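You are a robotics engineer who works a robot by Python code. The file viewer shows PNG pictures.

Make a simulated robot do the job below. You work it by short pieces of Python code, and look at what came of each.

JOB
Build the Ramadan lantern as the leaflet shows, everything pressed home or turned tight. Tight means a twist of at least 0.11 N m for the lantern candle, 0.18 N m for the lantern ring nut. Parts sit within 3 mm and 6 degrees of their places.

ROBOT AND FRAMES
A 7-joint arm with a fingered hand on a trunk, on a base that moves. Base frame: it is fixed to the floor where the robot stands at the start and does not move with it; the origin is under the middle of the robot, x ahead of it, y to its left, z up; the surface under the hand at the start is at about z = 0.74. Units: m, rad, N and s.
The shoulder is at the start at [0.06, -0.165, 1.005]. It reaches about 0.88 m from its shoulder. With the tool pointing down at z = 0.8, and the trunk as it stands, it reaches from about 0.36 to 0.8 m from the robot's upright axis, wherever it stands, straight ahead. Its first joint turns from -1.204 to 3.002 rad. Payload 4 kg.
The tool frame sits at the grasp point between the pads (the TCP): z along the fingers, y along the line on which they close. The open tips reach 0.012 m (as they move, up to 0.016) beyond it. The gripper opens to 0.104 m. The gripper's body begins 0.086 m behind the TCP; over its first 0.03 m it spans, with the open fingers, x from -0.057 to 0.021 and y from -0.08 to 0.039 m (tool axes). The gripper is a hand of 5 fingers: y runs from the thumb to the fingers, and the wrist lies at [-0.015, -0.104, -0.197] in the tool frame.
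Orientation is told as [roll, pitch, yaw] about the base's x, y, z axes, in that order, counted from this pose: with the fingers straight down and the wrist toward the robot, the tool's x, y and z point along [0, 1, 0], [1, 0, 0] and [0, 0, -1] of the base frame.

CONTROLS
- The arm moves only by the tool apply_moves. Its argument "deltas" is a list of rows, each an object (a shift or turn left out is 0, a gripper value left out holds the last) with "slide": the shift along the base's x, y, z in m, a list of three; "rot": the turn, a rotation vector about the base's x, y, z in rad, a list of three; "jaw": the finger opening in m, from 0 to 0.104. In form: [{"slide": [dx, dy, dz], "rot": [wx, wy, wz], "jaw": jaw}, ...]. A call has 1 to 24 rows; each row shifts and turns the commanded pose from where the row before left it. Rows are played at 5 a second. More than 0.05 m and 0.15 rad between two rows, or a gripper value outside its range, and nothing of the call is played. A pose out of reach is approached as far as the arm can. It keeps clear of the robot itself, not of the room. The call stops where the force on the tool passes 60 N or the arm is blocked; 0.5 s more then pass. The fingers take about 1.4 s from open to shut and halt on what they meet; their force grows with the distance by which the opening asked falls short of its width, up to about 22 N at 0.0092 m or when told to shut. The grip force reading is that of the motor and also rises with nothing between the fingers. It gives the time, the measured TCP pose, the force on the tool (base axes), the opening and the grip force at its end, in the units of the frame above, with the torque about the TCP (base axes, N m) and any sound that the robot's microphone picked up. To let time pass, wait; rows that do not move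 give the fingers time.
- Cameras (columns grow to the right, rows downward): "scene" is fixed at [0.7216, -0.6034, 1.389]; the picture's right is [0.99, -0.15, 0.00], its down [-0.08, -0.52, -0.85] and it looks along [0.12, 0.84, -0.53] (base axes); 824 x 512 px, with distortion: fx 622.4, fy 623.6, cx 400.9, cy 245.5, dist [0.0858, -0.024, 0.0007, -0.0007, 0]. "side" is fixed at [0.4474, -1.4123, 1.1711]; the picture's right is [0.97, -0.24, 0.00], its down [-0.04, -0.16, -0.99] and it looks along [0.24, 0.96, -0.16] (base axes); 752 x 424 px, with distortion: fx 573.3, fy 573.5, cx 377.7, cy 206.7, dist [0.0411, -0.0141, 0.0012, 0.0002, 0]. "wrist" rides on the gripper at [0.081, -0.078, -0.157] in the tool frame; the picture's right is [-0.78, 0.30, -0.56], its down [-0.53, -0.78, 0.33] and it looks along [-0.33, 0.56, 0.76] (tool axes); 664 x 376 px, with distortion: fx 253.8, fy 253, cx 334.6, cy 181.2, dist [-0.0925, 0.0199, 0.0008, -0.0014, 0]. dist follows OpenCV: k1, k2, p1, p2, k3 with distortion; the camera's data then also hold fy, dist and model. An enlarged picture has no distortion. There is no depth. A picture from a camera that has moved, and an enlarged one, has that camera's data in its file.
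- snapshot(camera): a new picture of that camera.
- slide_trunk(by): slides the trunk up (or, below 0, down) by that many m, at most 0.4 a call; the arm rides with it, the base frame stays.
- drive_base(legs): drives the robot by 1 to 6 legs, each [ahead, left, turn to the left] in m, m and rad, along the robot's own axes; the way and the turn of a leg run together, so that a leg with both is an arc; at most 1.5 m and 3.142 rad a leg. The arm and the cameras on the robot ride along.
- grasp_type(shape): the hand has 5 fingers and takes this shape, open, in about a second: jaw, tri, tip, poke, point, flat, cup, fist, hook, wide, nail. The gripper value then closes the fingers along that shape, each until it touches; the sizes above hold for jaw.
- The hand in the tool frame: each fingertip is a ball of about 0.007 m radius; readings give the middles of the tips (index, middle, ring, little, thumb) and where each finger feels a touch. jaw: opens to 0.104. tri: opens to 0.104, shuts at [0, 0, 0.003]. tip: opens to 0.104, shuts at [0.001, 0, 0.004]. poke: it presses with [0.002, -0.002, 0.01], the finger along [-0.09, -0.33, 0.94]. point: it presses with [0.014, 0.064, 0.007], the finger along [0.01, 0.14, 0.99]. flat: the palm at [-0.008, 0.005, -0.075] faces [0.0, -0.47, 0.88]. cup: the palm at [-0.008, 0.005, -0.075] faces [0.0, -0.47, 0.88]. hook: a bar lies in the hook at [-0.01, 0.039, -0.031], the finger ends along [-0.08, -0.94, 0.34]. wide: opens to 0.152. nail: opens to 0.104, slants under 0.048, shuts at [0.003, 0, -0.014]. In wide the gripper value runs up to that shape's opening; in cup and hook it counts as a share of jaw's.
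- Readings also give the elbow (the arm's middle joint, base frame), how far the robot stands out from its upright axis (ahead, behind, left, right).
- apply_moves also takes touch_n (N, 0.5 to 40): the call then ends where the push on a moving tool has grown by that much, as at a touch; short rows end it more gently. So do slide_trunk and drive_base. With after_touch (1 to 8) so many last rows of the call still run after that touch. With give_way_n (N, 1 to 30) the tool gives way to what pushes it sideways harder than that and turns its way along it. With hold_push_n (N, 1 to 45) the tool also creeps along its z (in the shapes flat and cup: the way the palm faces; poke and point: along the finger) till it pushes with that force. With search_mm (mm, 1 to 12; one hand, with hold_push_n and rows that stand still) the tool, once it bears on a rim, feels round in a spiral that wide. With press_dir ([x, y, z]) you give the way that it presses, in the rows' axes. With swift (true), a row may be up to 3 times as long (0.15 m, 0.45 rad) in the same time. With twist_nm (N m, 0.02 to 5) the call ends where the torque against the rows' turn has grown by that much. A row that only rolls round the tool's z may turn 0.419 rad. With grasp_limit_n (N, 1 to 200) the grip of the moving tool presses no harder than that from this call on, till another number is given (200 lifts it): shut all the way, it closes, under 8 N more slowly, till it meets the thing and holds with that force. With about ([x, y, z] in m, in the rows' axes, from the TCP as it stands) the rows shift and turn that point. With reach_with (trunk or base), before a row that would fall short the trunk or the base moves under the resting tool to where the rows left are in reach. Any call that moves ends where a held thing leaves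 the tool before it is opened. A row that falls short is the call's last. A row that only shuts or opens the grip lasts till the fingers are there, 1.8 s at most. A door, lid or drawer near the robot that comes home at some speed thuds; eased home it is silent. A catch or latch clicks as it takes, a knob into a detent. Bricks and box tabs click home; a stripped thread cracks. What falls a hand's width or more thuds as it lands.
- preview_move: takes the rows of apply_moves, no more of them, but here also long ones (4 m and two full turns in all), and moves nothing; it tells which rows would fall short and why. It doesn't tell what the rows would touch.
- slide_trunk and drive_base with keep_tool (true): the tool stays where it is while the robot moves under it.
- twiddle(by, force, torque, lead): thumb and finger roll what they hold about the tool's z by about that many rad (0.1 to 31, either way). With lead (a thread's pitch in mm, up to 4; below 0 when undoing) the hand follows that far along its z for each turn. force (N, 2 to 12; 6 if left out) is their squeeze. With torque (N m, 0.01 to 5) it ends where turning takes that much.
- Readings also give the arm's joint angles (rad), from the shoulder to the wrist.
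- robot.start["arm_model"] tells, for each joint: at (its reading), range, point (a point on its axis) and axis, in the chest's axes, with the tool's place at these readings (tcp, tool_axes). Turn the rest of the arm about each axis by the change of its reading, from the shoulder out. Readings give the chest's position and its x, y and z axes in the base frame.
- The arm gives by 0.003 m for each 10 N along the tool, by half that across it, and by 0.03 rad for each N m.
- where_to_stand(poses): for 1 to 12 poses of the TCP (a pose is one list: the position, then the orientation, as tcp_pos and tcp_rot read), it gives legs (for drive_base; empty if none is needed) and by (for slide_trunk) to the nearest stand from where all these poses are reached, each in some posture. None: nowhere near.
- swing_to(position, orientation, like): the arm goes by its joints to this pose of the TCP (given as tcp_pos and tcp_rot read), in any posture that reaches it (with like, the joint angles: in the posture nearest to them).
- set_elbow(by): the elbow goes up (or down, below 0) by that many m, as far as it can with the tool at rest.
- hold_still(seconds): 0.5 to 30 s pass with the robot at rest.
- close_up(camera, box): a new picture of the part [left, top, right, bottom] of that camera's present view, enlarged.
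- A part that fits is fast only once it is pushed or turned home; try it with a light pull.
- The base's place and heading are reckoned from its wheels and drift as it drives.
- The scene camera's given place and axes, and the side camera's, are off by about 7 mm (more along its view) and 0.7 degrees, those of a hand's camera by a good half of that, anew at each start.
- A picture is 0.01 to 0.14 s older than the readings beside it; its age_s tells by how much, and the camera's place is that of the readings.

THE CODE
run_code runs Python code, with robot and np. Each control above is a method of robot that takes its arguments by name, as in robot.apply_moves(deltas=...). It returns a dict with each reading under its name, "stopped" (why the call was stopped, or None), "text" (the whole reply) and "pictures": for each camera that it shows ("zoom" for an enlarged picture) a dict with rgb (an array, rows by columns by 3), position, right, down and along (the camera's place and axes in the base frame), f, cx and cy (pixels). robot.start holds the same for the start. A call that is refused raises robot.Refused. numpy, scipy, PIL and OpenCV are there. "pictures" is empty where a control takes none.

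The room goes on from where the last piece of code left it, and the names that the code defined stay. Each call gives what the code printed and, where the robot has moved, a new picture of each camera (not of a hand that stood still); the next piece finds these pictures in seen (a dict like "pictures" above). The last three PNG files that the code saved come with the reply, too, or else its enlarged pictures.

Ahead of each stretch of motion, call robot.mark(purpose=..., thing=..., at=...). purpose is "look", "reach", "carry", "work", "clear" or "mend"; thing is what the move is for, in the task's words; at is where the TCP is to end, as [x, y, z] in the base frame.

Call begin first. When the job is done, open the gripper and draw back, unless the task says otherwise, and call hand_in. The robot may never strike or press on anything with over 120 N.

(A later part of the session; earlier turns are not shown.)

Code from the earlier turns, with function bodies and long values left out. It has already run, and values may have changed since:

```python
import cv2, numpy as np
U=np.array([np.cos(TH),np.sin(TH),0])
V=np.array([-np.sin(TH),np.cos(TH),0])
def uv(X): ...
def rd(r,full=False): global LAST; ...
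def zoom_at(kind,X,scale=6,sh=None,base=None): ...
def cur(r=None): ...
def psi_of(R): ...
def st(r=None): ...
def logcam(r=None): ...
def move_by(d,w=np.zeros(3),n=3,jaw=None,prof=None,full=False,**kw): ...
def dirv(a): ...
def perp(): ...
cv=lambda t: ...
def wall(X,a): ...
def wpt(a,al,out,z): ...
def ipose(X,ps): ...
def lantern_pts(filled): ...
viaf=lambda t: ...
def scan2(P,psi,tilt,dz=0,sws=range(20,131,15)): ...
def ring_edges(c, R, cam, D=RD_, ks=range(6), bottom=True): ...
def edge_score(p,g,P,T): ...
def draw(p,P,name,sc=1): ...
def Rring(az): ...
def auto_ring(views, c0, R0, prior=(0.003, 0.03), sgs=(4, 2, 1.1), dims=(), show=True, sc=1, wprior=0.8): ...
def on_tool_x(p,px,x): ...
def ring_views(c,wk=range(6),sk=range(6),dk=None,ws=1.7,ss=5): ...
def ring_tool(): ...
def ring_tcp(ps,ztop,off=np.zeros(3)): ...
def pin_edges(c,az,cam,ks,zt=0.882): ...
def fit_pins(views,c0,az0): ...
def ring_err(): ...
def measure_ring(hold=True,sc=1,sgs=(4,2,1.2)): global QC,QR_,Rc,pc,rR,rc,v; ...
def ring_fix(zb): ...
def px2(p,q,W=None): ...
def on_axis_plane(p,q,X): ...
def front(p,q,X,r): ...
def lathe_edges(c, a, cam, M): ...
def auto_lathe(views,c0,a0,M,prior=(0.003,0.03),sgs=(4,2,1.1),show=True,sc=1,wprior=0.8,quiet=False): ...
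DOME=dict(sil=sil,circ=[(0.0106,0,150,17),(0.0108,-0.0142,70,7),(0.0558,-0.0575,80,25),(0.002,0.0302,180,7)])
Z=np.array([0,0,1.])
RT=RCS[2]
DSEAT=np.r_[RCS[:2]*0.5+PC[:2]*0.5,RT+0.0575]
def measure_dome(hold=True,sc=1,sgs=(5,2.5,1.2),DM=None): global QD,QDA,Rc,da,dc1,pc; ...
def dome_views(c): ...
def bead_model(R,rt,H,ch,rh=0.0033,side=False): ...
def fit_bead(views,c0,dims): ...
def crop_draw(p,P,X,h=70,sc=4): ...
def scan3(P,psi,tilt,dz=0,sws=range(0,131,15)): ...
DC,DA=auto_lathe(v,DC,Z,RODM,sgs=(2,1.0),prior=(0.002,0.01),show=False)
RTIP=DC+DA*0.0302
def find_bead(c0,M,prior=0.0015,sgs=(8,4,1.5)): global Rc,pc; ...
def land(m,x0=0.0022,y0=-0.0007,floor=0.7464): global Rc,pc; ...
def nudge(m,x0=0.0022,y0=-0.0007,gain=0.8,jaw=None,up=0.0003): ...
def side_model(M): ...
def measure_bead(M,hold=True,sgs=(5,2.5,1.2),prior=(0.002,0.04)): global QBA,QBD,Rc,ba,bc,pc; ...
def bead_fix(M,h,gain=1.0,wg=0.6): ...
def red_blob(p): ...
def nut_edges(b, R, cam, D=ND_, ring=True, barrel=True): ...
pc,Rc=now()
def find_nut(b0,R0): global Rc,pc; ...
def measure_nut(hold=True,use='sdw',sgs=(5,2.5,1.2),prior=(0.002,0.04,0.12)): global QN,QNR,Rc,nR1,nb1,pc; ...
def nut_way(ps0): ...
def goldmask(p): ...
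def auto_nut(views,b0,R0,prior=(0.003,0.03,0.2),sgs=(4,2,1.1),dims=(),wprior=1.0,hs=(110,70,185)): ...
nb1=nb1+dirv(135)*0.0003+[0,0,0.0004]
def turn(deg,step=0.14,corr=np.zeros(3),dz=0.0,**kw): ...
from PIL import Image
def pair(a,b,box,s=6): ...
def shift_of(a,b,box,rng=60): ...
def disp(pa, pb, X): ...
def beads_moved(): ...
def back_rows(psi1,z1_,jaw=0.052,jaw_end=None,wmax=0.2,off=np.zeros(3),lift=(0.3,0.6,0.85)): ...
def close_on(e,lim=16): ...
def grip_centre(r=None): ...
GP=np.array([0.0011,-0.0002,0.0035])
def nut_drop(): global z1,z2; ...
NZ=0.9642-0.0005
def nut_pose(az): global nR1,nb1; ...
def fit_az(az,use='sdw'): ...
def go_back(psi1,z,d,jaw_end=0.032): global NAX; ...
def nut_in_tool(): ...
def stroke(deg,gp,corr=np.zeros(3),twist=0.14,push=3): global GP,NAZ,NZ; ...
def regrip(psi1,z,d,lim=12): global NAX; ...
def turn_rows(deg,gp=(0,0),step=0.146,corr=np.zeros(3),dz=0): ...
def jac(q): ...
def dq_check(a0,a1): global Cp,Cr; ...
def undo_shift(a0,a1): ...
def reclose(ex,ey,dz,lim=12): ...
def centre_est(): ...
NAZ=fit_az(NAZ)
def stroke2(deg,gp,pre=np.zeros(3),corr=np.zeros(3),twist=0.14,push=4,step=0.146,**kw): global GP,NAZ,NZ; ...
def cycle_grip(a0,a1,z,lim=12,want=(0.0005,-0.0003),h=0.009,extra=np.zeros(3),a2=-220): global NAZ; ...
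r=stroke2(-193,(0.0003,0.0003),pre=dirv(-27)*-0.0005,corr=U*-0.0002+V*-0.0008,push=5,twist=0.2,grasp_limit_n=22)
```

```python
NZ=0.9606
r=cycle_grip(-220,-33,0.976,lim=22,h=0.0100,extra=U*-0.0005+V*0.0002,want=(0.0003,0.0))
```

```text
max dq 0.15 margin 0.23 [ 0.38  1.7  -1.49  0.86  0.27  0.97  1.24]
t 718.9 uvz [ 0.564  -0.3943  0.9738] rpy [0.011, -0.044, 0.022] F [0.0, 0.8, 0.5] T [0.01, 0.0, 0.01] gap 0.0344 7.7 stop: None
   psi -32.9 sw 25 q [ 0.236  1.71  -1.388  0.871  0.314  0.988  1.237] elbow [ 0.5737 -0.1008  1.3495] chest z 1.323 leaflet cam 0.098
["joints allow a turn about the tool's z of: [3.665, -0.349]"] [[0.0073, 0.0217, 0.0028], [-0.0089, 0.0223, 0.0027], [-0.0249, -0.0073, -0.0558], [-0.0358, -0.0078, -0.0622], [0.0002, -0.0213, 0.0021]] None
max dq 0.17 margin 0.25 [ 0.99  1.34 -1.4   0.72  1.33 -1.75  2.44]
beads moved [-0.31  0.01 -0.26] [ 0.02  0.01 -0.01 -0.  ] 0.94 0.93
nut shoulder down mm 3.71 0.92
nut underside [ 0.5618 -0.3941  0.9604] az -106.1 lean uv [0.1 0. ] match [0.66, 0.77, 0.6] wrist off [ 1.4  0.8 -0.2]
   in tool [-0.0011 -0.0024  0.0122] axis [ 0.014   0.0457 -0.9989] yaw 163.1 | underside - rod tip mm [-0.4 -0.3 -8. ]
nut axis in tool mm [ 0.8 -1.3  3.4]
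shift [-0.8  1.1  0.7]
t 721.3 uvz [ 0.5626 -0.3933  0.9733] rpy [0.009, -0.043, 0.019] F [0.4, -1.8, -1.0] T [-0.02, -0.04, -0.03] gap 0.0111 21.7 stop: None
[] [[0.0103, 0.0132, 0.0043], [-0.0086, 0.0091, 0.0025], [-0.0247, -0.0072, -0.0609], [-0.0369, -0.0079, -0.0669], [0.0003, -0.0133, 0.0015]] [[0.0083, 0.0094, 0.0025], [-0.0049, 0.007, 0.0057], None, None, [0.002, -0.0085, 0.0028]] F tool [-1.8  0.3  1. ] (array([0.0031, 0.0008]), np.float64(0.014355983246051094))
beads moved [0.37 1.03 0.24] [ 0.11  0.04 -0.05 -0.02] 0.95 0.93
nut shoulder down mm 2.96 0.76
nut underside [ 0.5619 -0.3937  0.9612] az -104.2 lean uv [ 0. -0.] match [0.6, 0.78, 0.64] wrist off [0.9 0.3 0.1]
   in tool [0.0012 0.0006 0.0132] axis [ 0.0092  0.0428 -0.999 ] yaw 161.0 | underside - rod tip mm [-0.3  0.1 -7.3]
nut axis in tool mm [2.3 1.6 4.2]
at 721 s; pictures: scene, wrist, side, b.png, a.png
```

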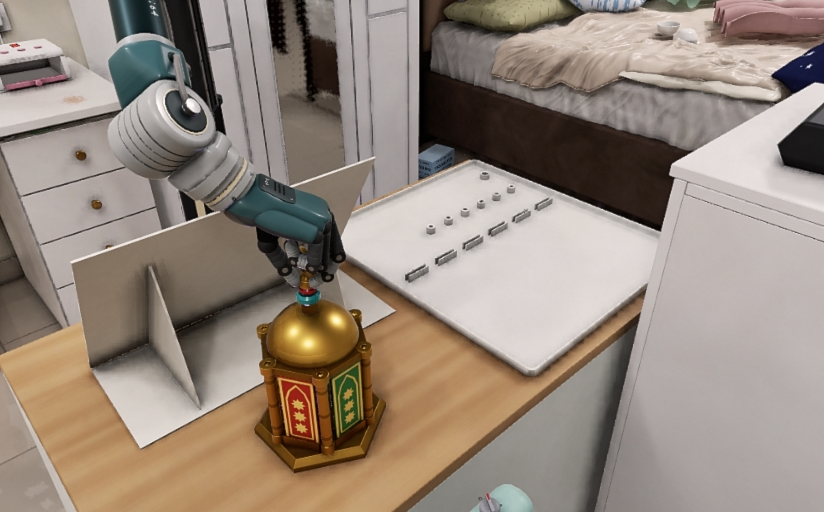

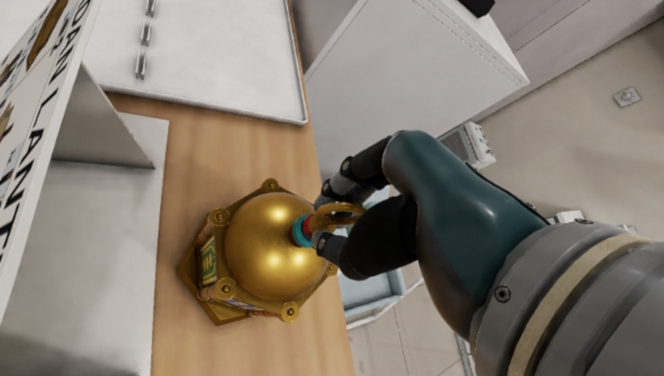

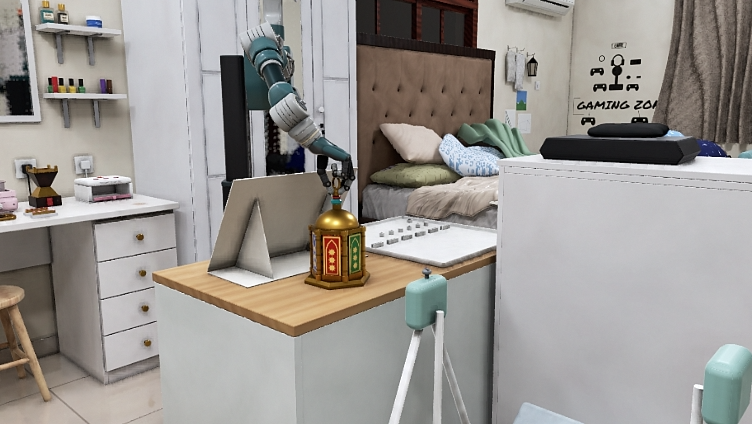

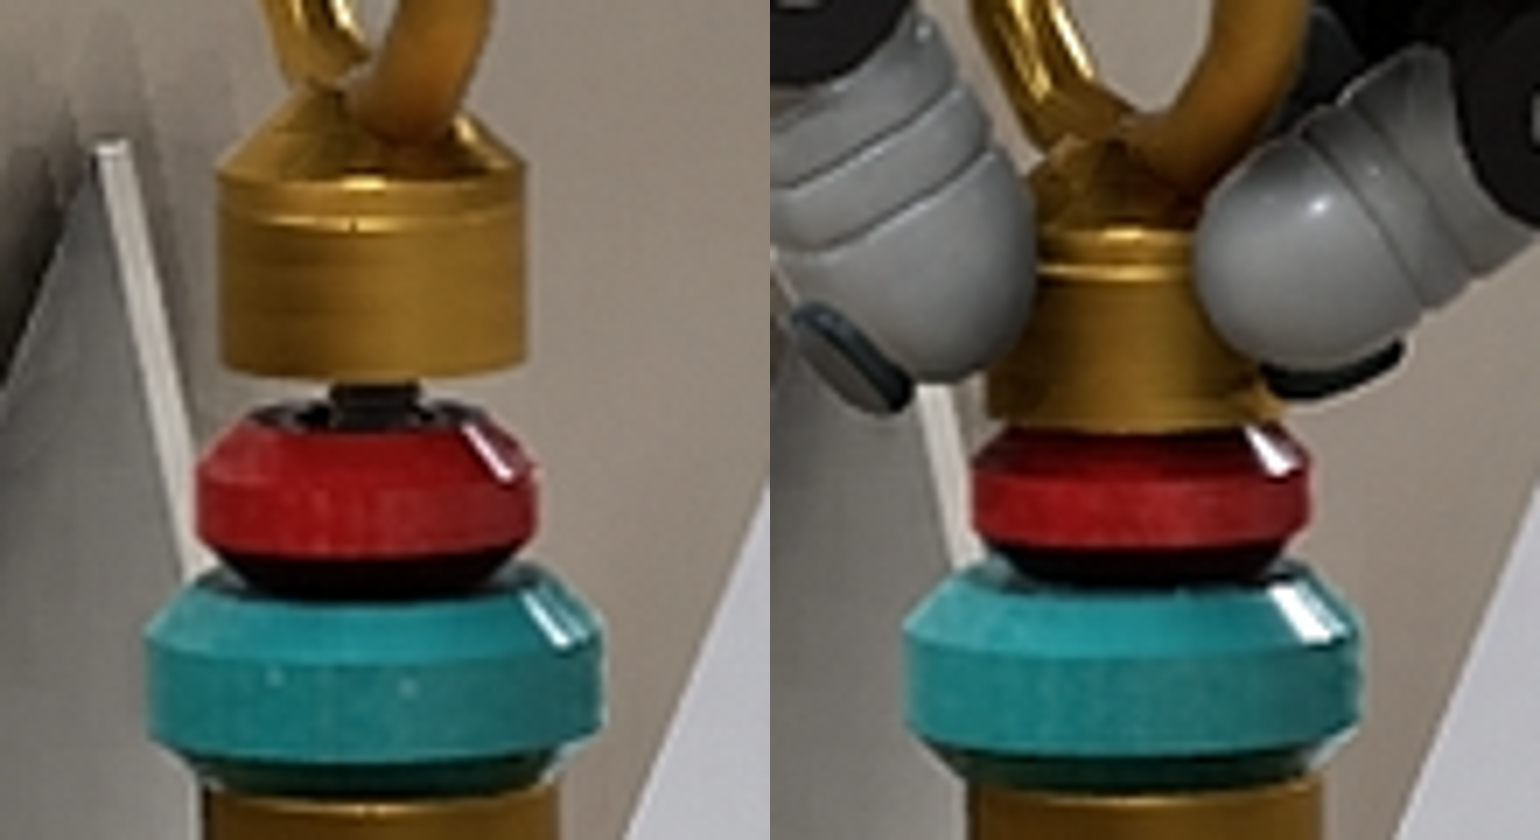

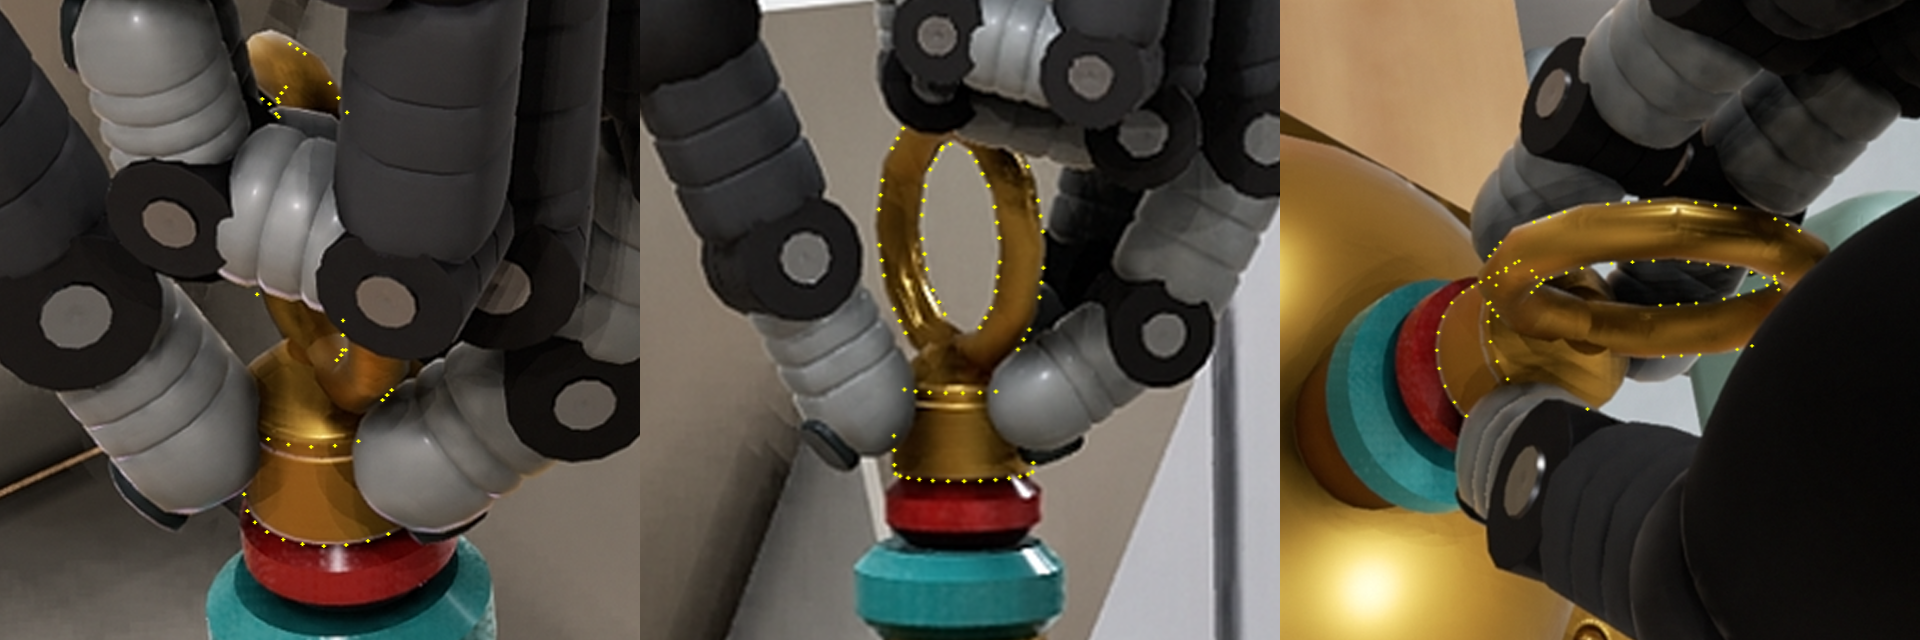

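```python
e=U*-0.0005+V*-0.0012
robot.mark(purpose='work',thing='dome',at=(cur()[0]+e-Z*0.004).tolist())
rows=[{'slide':(e*0.6-Z*0.0006).tolist()},{'slide':(e*0.4-Z*0.0012).tolist()}]+[{'slide':[0,0,-0.0016]}]*5
r=rd(robot.apply_moves(deltas=rows,touch_n=12));print([l for l in r['text'].split('\n') if 'heard' in l],r.get('touch'),'F tool',(cur()[1].T@np.array(r['contact_force'])).round(1),grip_centre());logcam()
nut_drop();NAZ=fit_az(NAZ);centre_est()
```

```text
t 722.9 uvz [ 0.5613 -0.3946  0.9692] rpy [0.008, -0.049, 0.019] F [-1.2, 0.1, 8.4] T [0.04, -0.06, 0.02] gap 0.0109 22.3 stop: None
[] [[0.0084, 0.0085, 0.0032], [-0.0042, 0.006, 0.0064], None, None, [0.0013, -0.0083, 0.0017]] F tool [ 0.2 -0.8 -8.4] (array([0.0021, 0.0003]), np.float64(0.013745460464406523))
beads moved [-0.04  0.21 -0.22] [-0. -0.  0.  0.] 0.93 0.91
nut shoulder down mm 3.51 0.68
nut underside [ 0.5619 -0.394   0.9606] az -104.1 lean uv [-0.1 -0.2] match [0.63, 0.78, 0.66] wrist off [1.7 0.3 0.3]
   in tool [ 0.0012 -0.0003  0.0105] axis [ 0.0046  0.0491 -0.9988] yaw 160.9 | underside - rod tip mm [-0.3 -0.3 -7.9]
nut axis in tool mm [2.7 1.4 1.3]
at 723 s; pictures: scene, wrist, side, b.png, a.png
```

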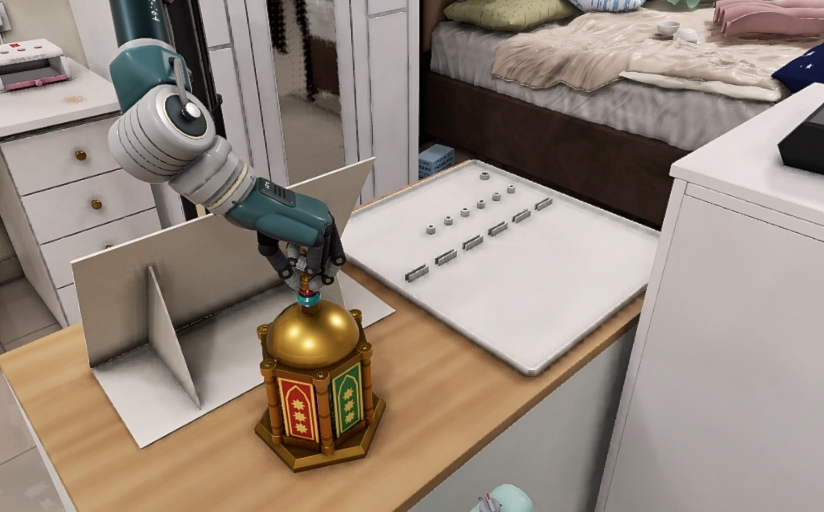

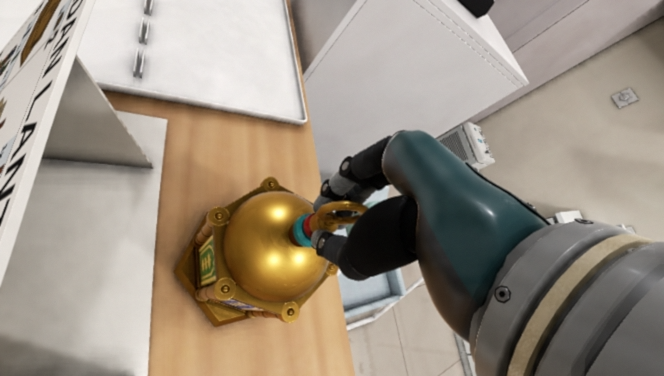

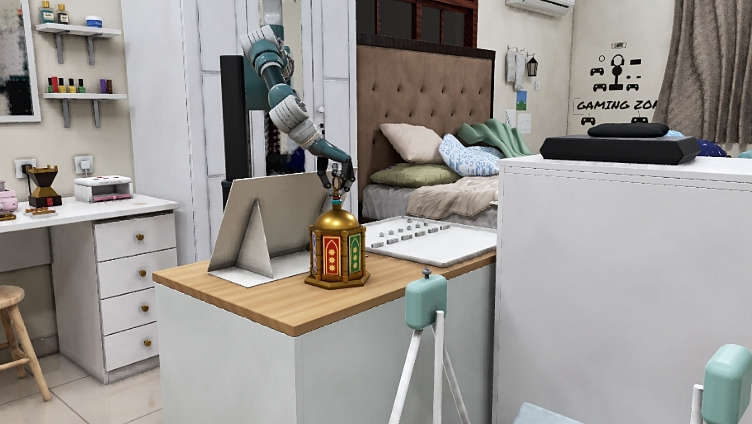

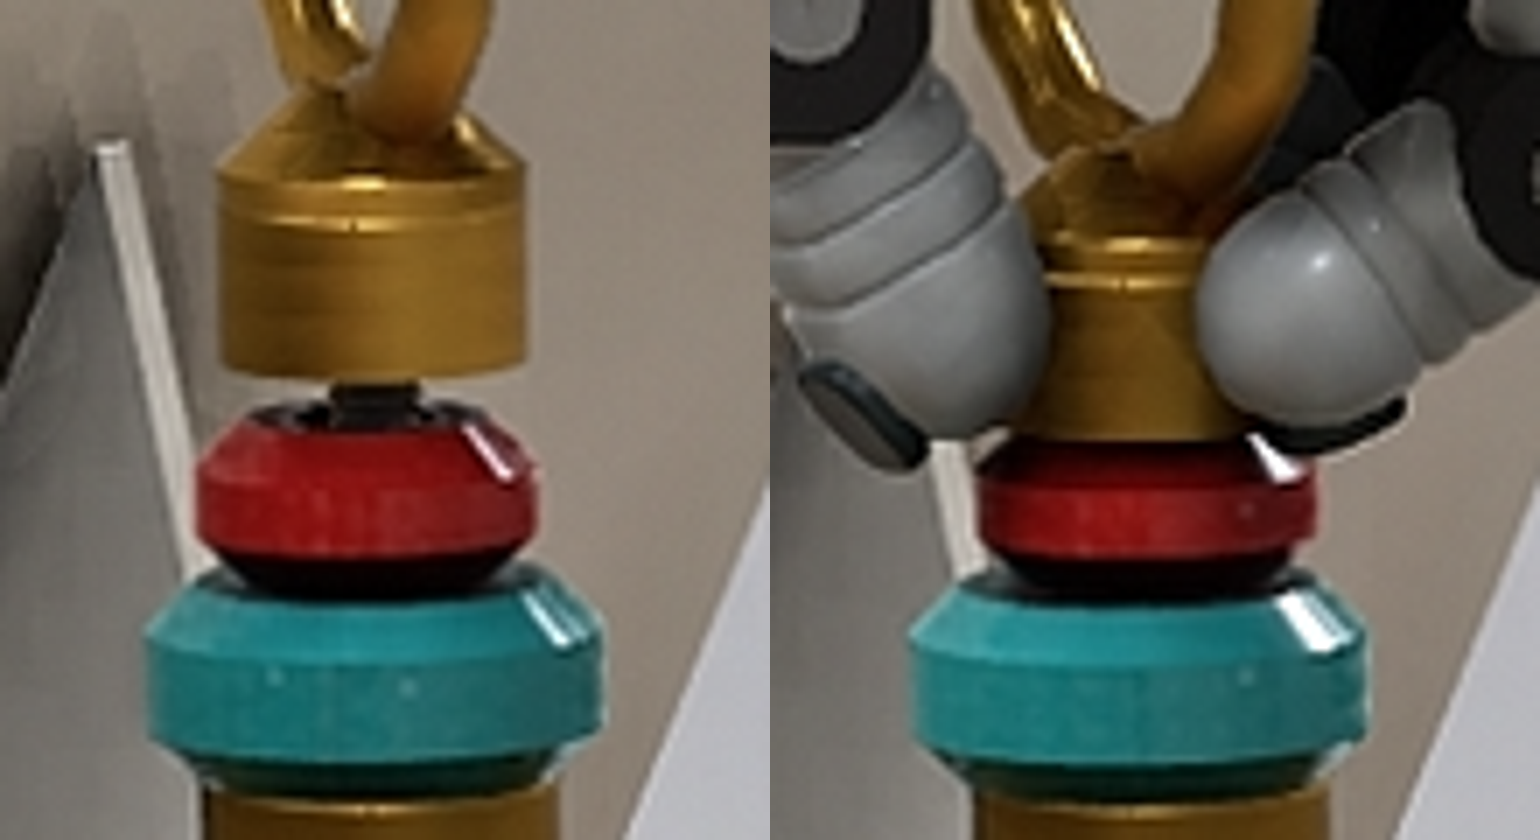

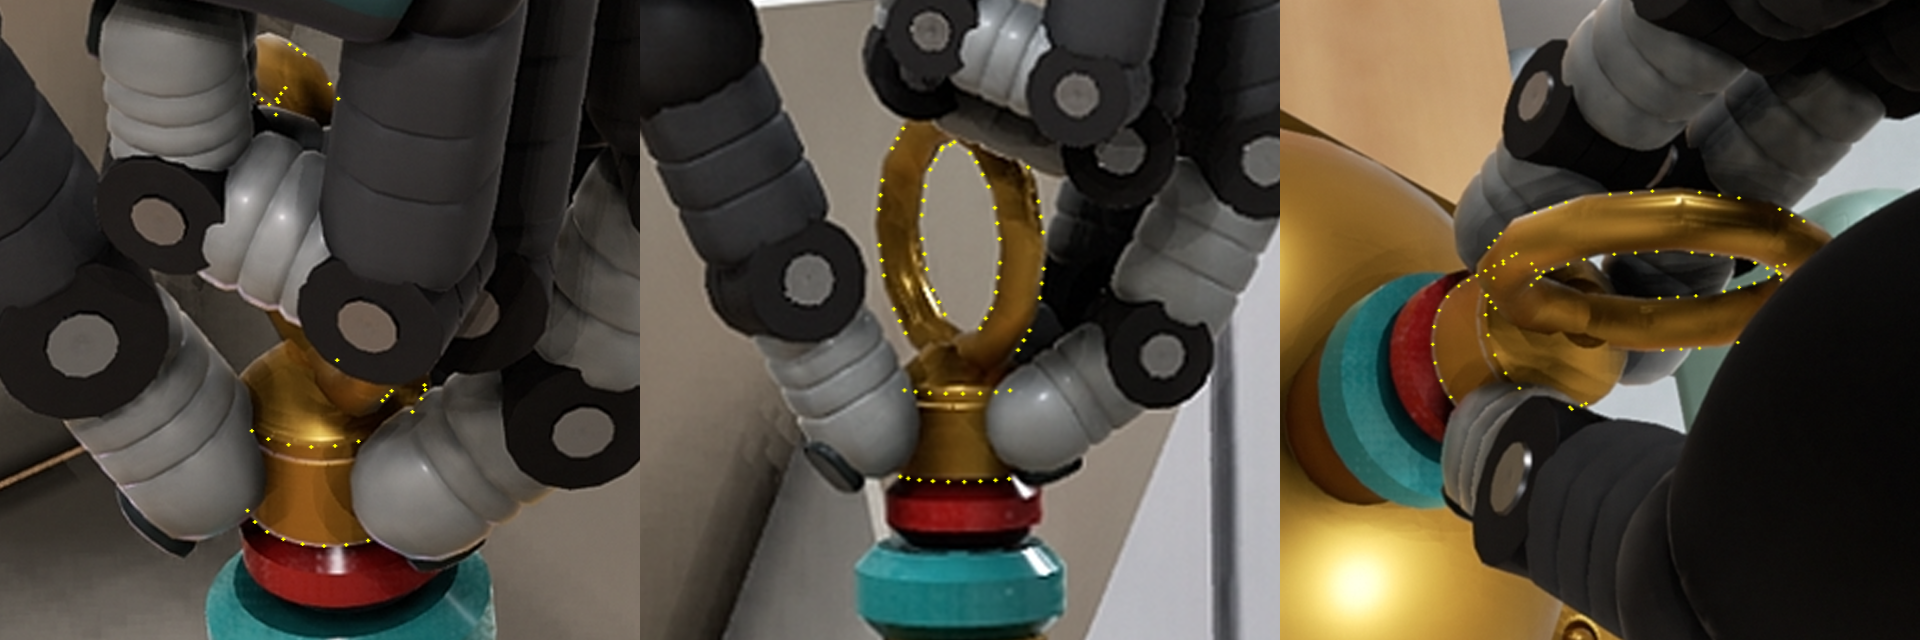

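```python
robot.mark(purpose='work',thing='dome',at=(cur()[0]-Z*0.002).tolist())
rows=[{'slide':[0,0,-0.002]}]*4
r=rd(robot.apply_moves(deltas=rows,touch_n=6.5));print([l for l in r['text'].split('\n') if 'heard' in l],r.get('touch'),'F tool',(cur()[1].T@np.array(r['contact_force'])).round(1),grip_centre());logcam()
nut_drop();NAZ=fit_az(NAZ);centre_est()
```

```text
t 724.2 uvz [ 0.5611 -0.3946  0.9689] rpy [0.007, -0.054, 0.019] F [0.0, 0.6, 1.7] T [0.02, -0.04, -0.02] gap 0.0109 21.7 stop: stopped in row 4: the force on the tool changed by as much as was asked; the commanded pose now lies on the row's line, as far along as the tool got
[] [[0.0071, 0.0075, 0.0019], [-0.0057, 0.0065, 0.0058], None, None, [0.0003, -0.0087, 0.0023]] F tool [ 0.6  0.1 -1.7] (array([0.0018, 0.0003]), np.float64(0.0135152828442512))
beads moved [-0.43 -0.46 -0.27] [ 0.07  0.03 -0.03 -0.01] 0.96 0.91
nut shoulder down mm 3.63 0.64
nut underside [ 0.5618 -0.3944  0.9604] az -103.9 lean uv [0. 0.] match [0.65, 0.78, 0.65] wrist off [1.1 0.3 0.1]
   in tool [ 0.0013 -0.0001  0.0096] axis [ 0.0065  0.0546 -0.9985] yaw 160.7 | underside - rod tip mm [-0.4 -0.6 -8.1]
nut axis in tool mm [2.5 1.1 0.5]
at 724 s; pictures: scene, wrist, side, b.png, a.png
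```

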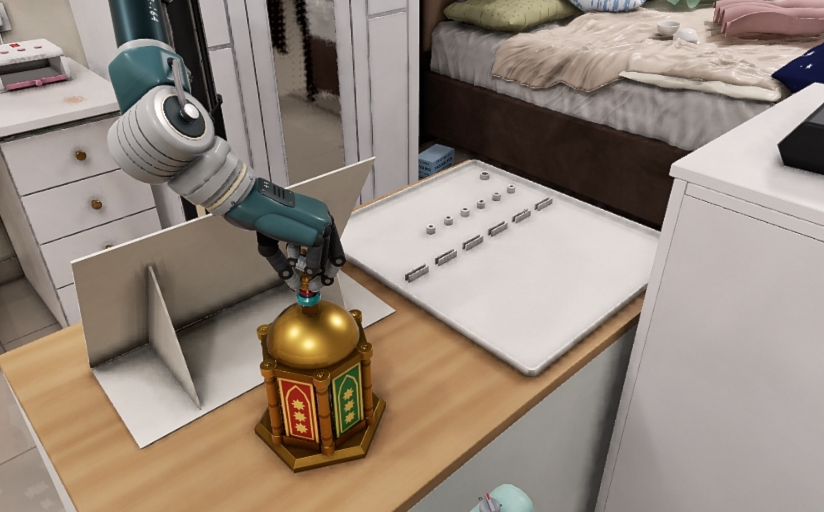

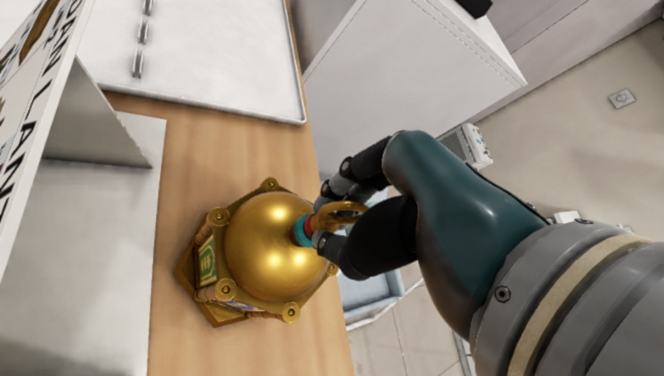

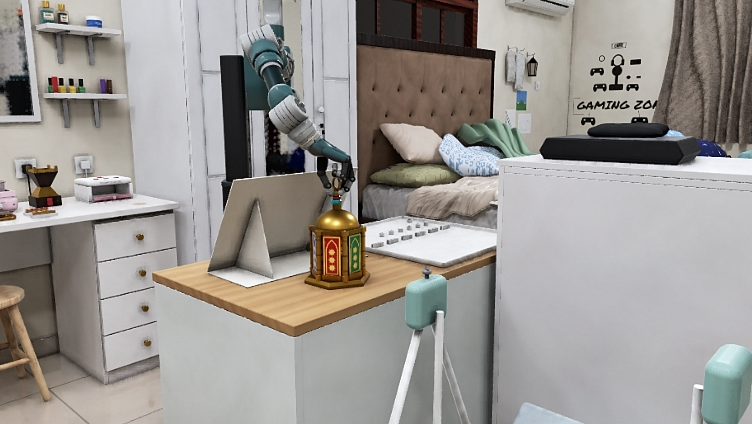

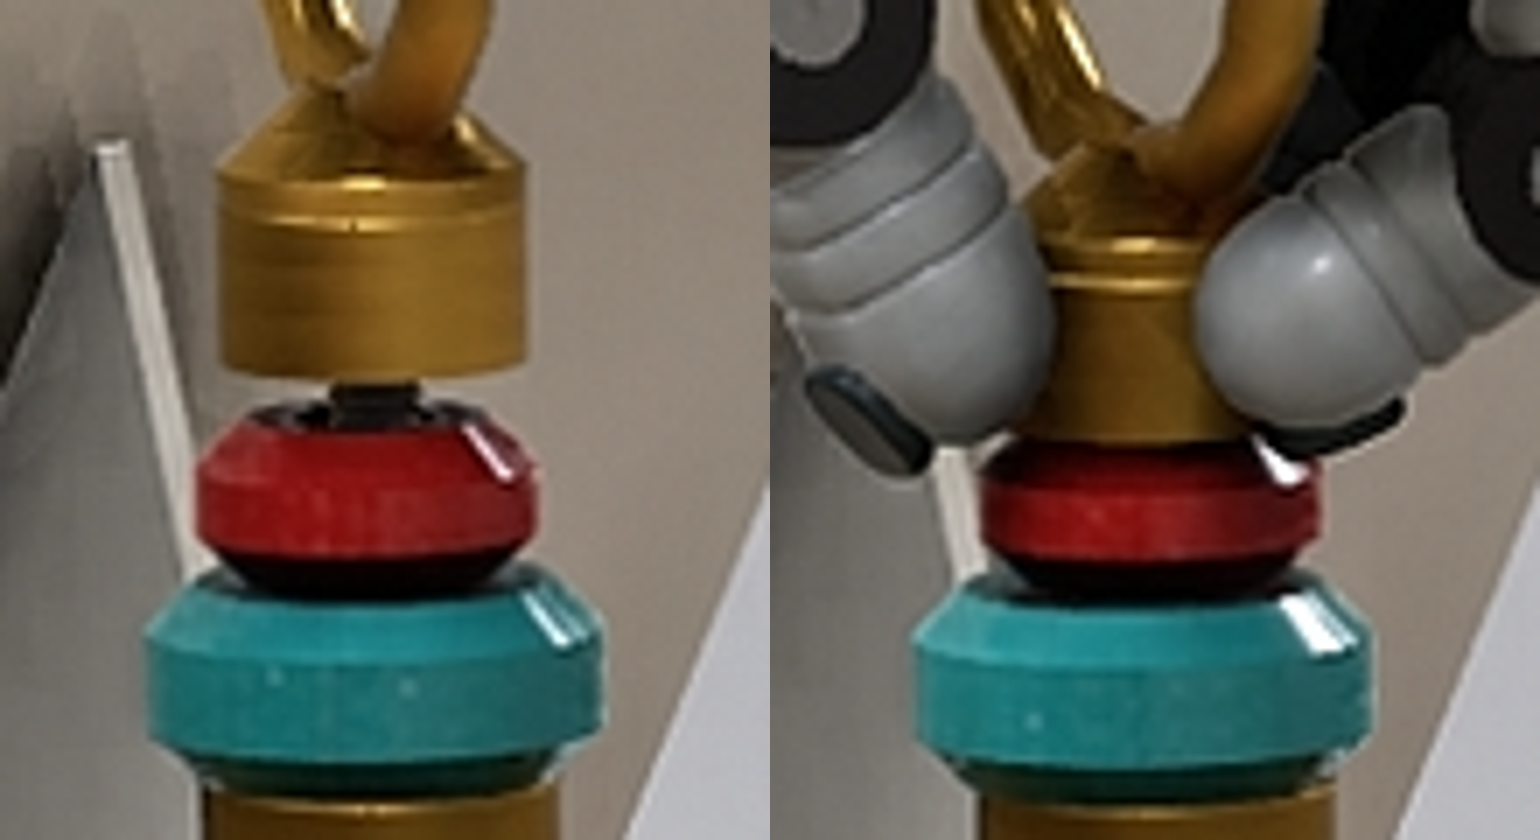

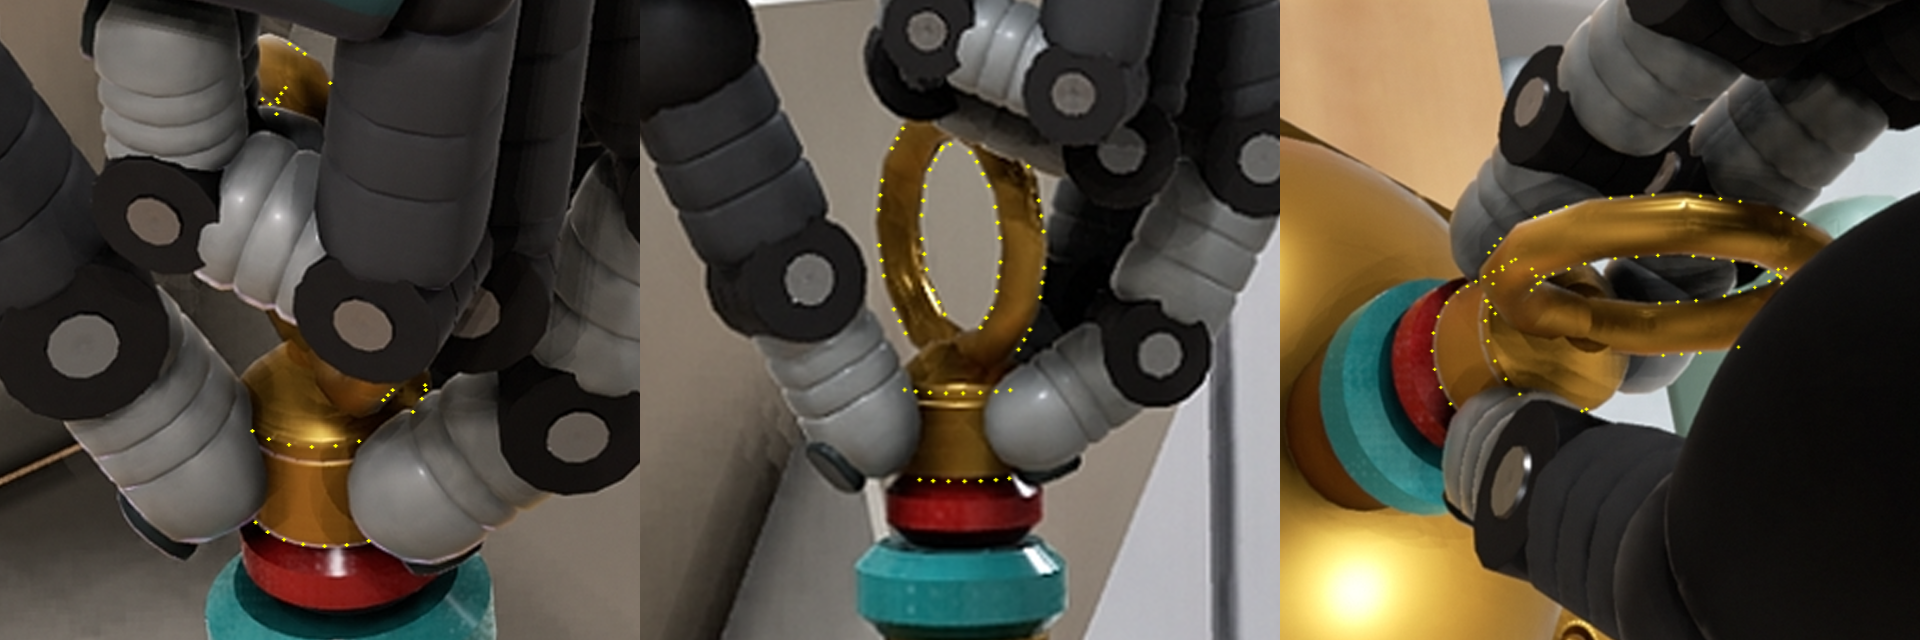

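```python
d=U*0.0004+V*0.0004+Z*0.0065
robot.mark(purpose='mend',thing='dome',at=(cur()[0]+d).tolist())
r=move_by(d,n=3);print([l for l in r['text'].split('\n') if 'heard' in l]);logcam()
z1=zoom_at('side',RTIP+Z*0.005,6);z2=zoom_at('scene',RTIP+Z*0.005,6);beads_moved()
c0=DC+Z*0.004
dc2,da2=auto_lathe(dome_views(c0),c0,np.array([0,0,1.]),DOME,sgs=(3,2,1.1))
print((uv(dc2-DC)*1e3).round(1),'lip off',(uv(dc2-da2*0.065-np.r_[DSEAT[:2],RT])*1e3).round(1))
```

```text
t 725.7 uvz [ 0.5614 -0.3936  0.9748] rpy [0.007, -0.052, 0.019] F [-0.1, -0.5, -0.4] T [0.0, -0.03, -0.02] gap 0.0109 15.3 stop: None
[]
beads moved [0.78 0.16 4.44] [ 0.21  0.08 -0.1  -0.03] 0.91 0.91
at [ 0.5631 -0.3933  0.9422] lean uv deg [ 0.78 -0.48] match [0.53, 0.66, 0.5] wrist off [ 0.4  0.6 -0.2]
[0.7 0.2 4. ] lip off [ 0.5  1.2 -4.9]
at 726 s; pictures: scene, wrist, side, a.png, b.png, c.png
```

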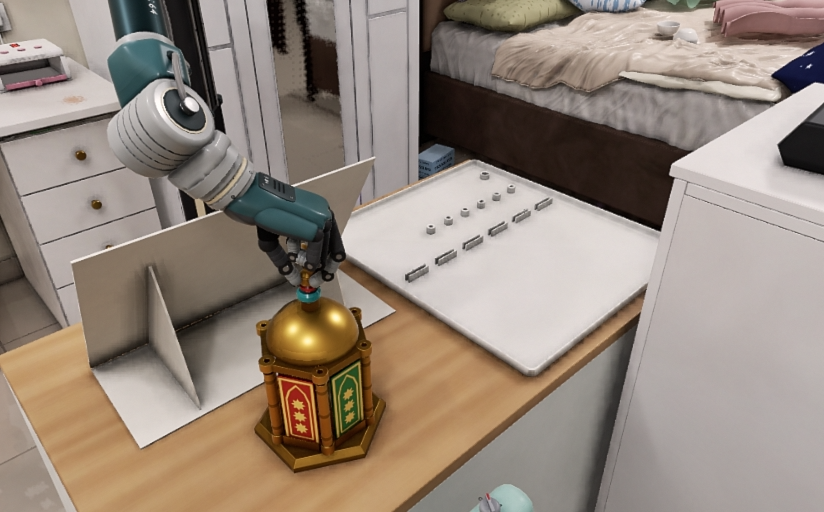

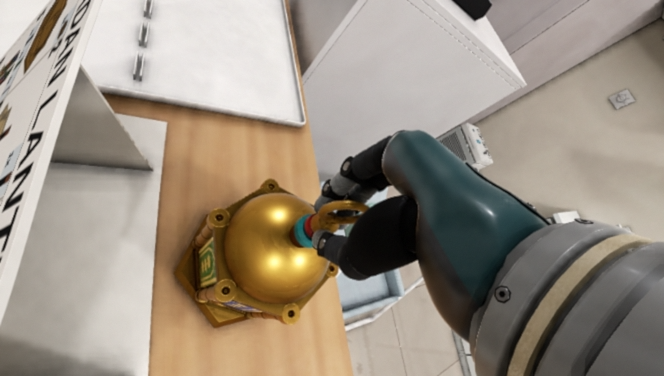

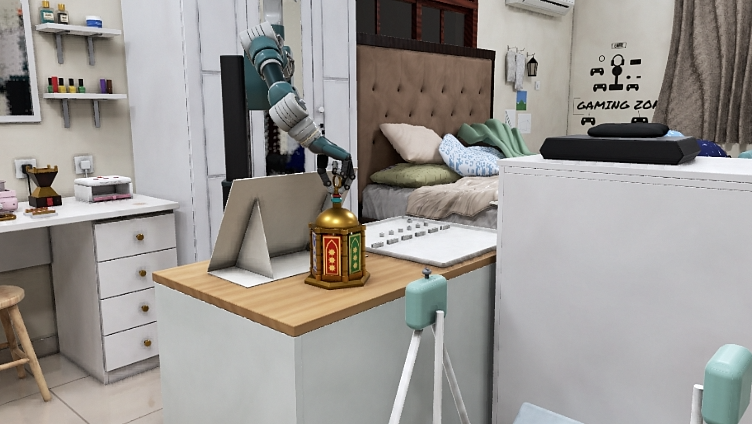

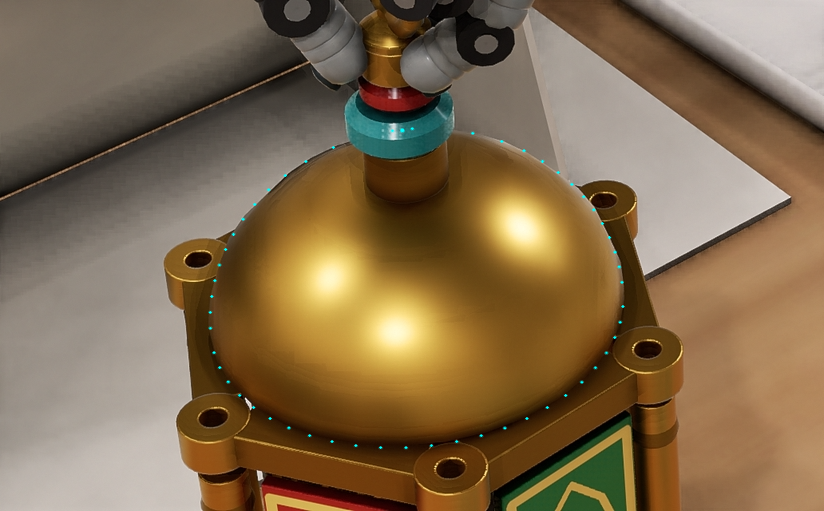

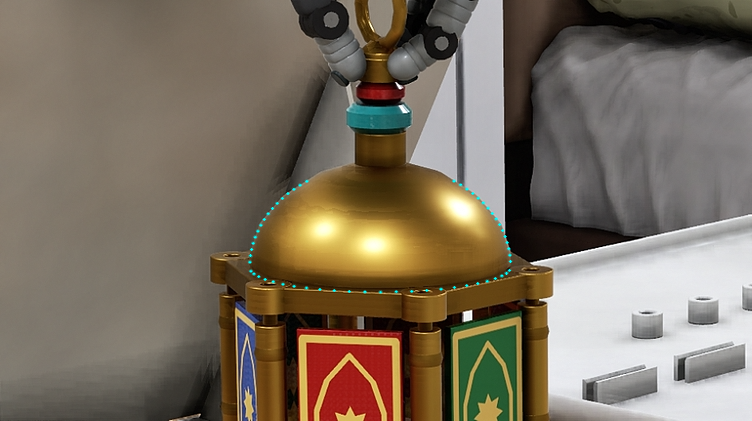

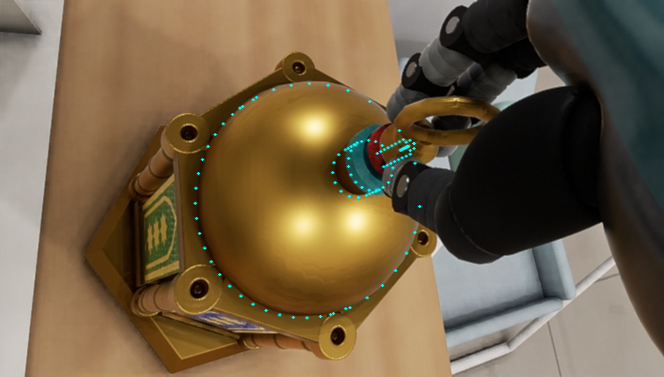

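```python
e=U*-0.0005+V*-0.0002
robot.mark(purpose='mend',thing='top ring',at=(cur()[0]+e-Z*0.0055).tolist())
rows=[{'slide':(e*0.6-Z*0.0012).tolist()},{'slide':(e*0.4-Z*0.002).tolist()}]+[{'slide':[0,0,-0.002]}]*7
r=rd(robot.apply_moves(deltas=rows,touch_n=11));print([l for l in r['text'].split('\n') if 'heard' in l],r.get('touch'),'F tool',(cur()[1].T@np.array(r['contact_force'])).round(1),grip_centre());logcam()
nut_drop();NAZ=fit_az(NAZ);centre_est()
b=zoom_at('scene',DC-Z*0.06,5);Image.fromarray(b['rgb']).resize((1648,1024),Image.BICUBIC).save('c.png')
```

```text
t 727.8 uvz [ 0.56   -0.3952  0.9696] rpy [0.004, -0.054, 0.025] F [-0.9, 0.9, 3.2] T [-0.05, -0.08, 0.01] gap 0.0099 22.7 stop: stopped in row 8: the force on the tool changed by as much as was asked; the commanded pose now lies on the row's line, as far along as the tool got
[] [[0.0076, 0.009, 0.0032], [-0.0048, 0.0069, 0.006], None, None, [0.001, -0.008, 0.0027]] F tool [ 0.9 -0.7 -3.2] (array([0.003 , 0.0013]), np.float64(0.013394925093434262))
beads moved [-0.67  0.31 -0.24] [-0.17 -0.06  0.08  0.03] 0.94 0.92
nut shoulder down mm 3.62 0.66
nut underside [ 0.5618 -0.3941  0.9605] az -103.5 lean uv [-0.   0.2] match [0.62, 0.77, 0.65] wrist off [ 1.1  0.1 -0. ]
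   in tool [ 0.0024 -0.0003  0.0089] axis [ 0.0052  0.0531 -0.9986] yaw 160.7 | underside - rod tip mm [-0.5 -0.4 -8. ]
nut axis in tool mm [ 3.3  1.  -0.1]
at 728 s; pictures: scene, wrist, side, b.png, a.png, c.png
```

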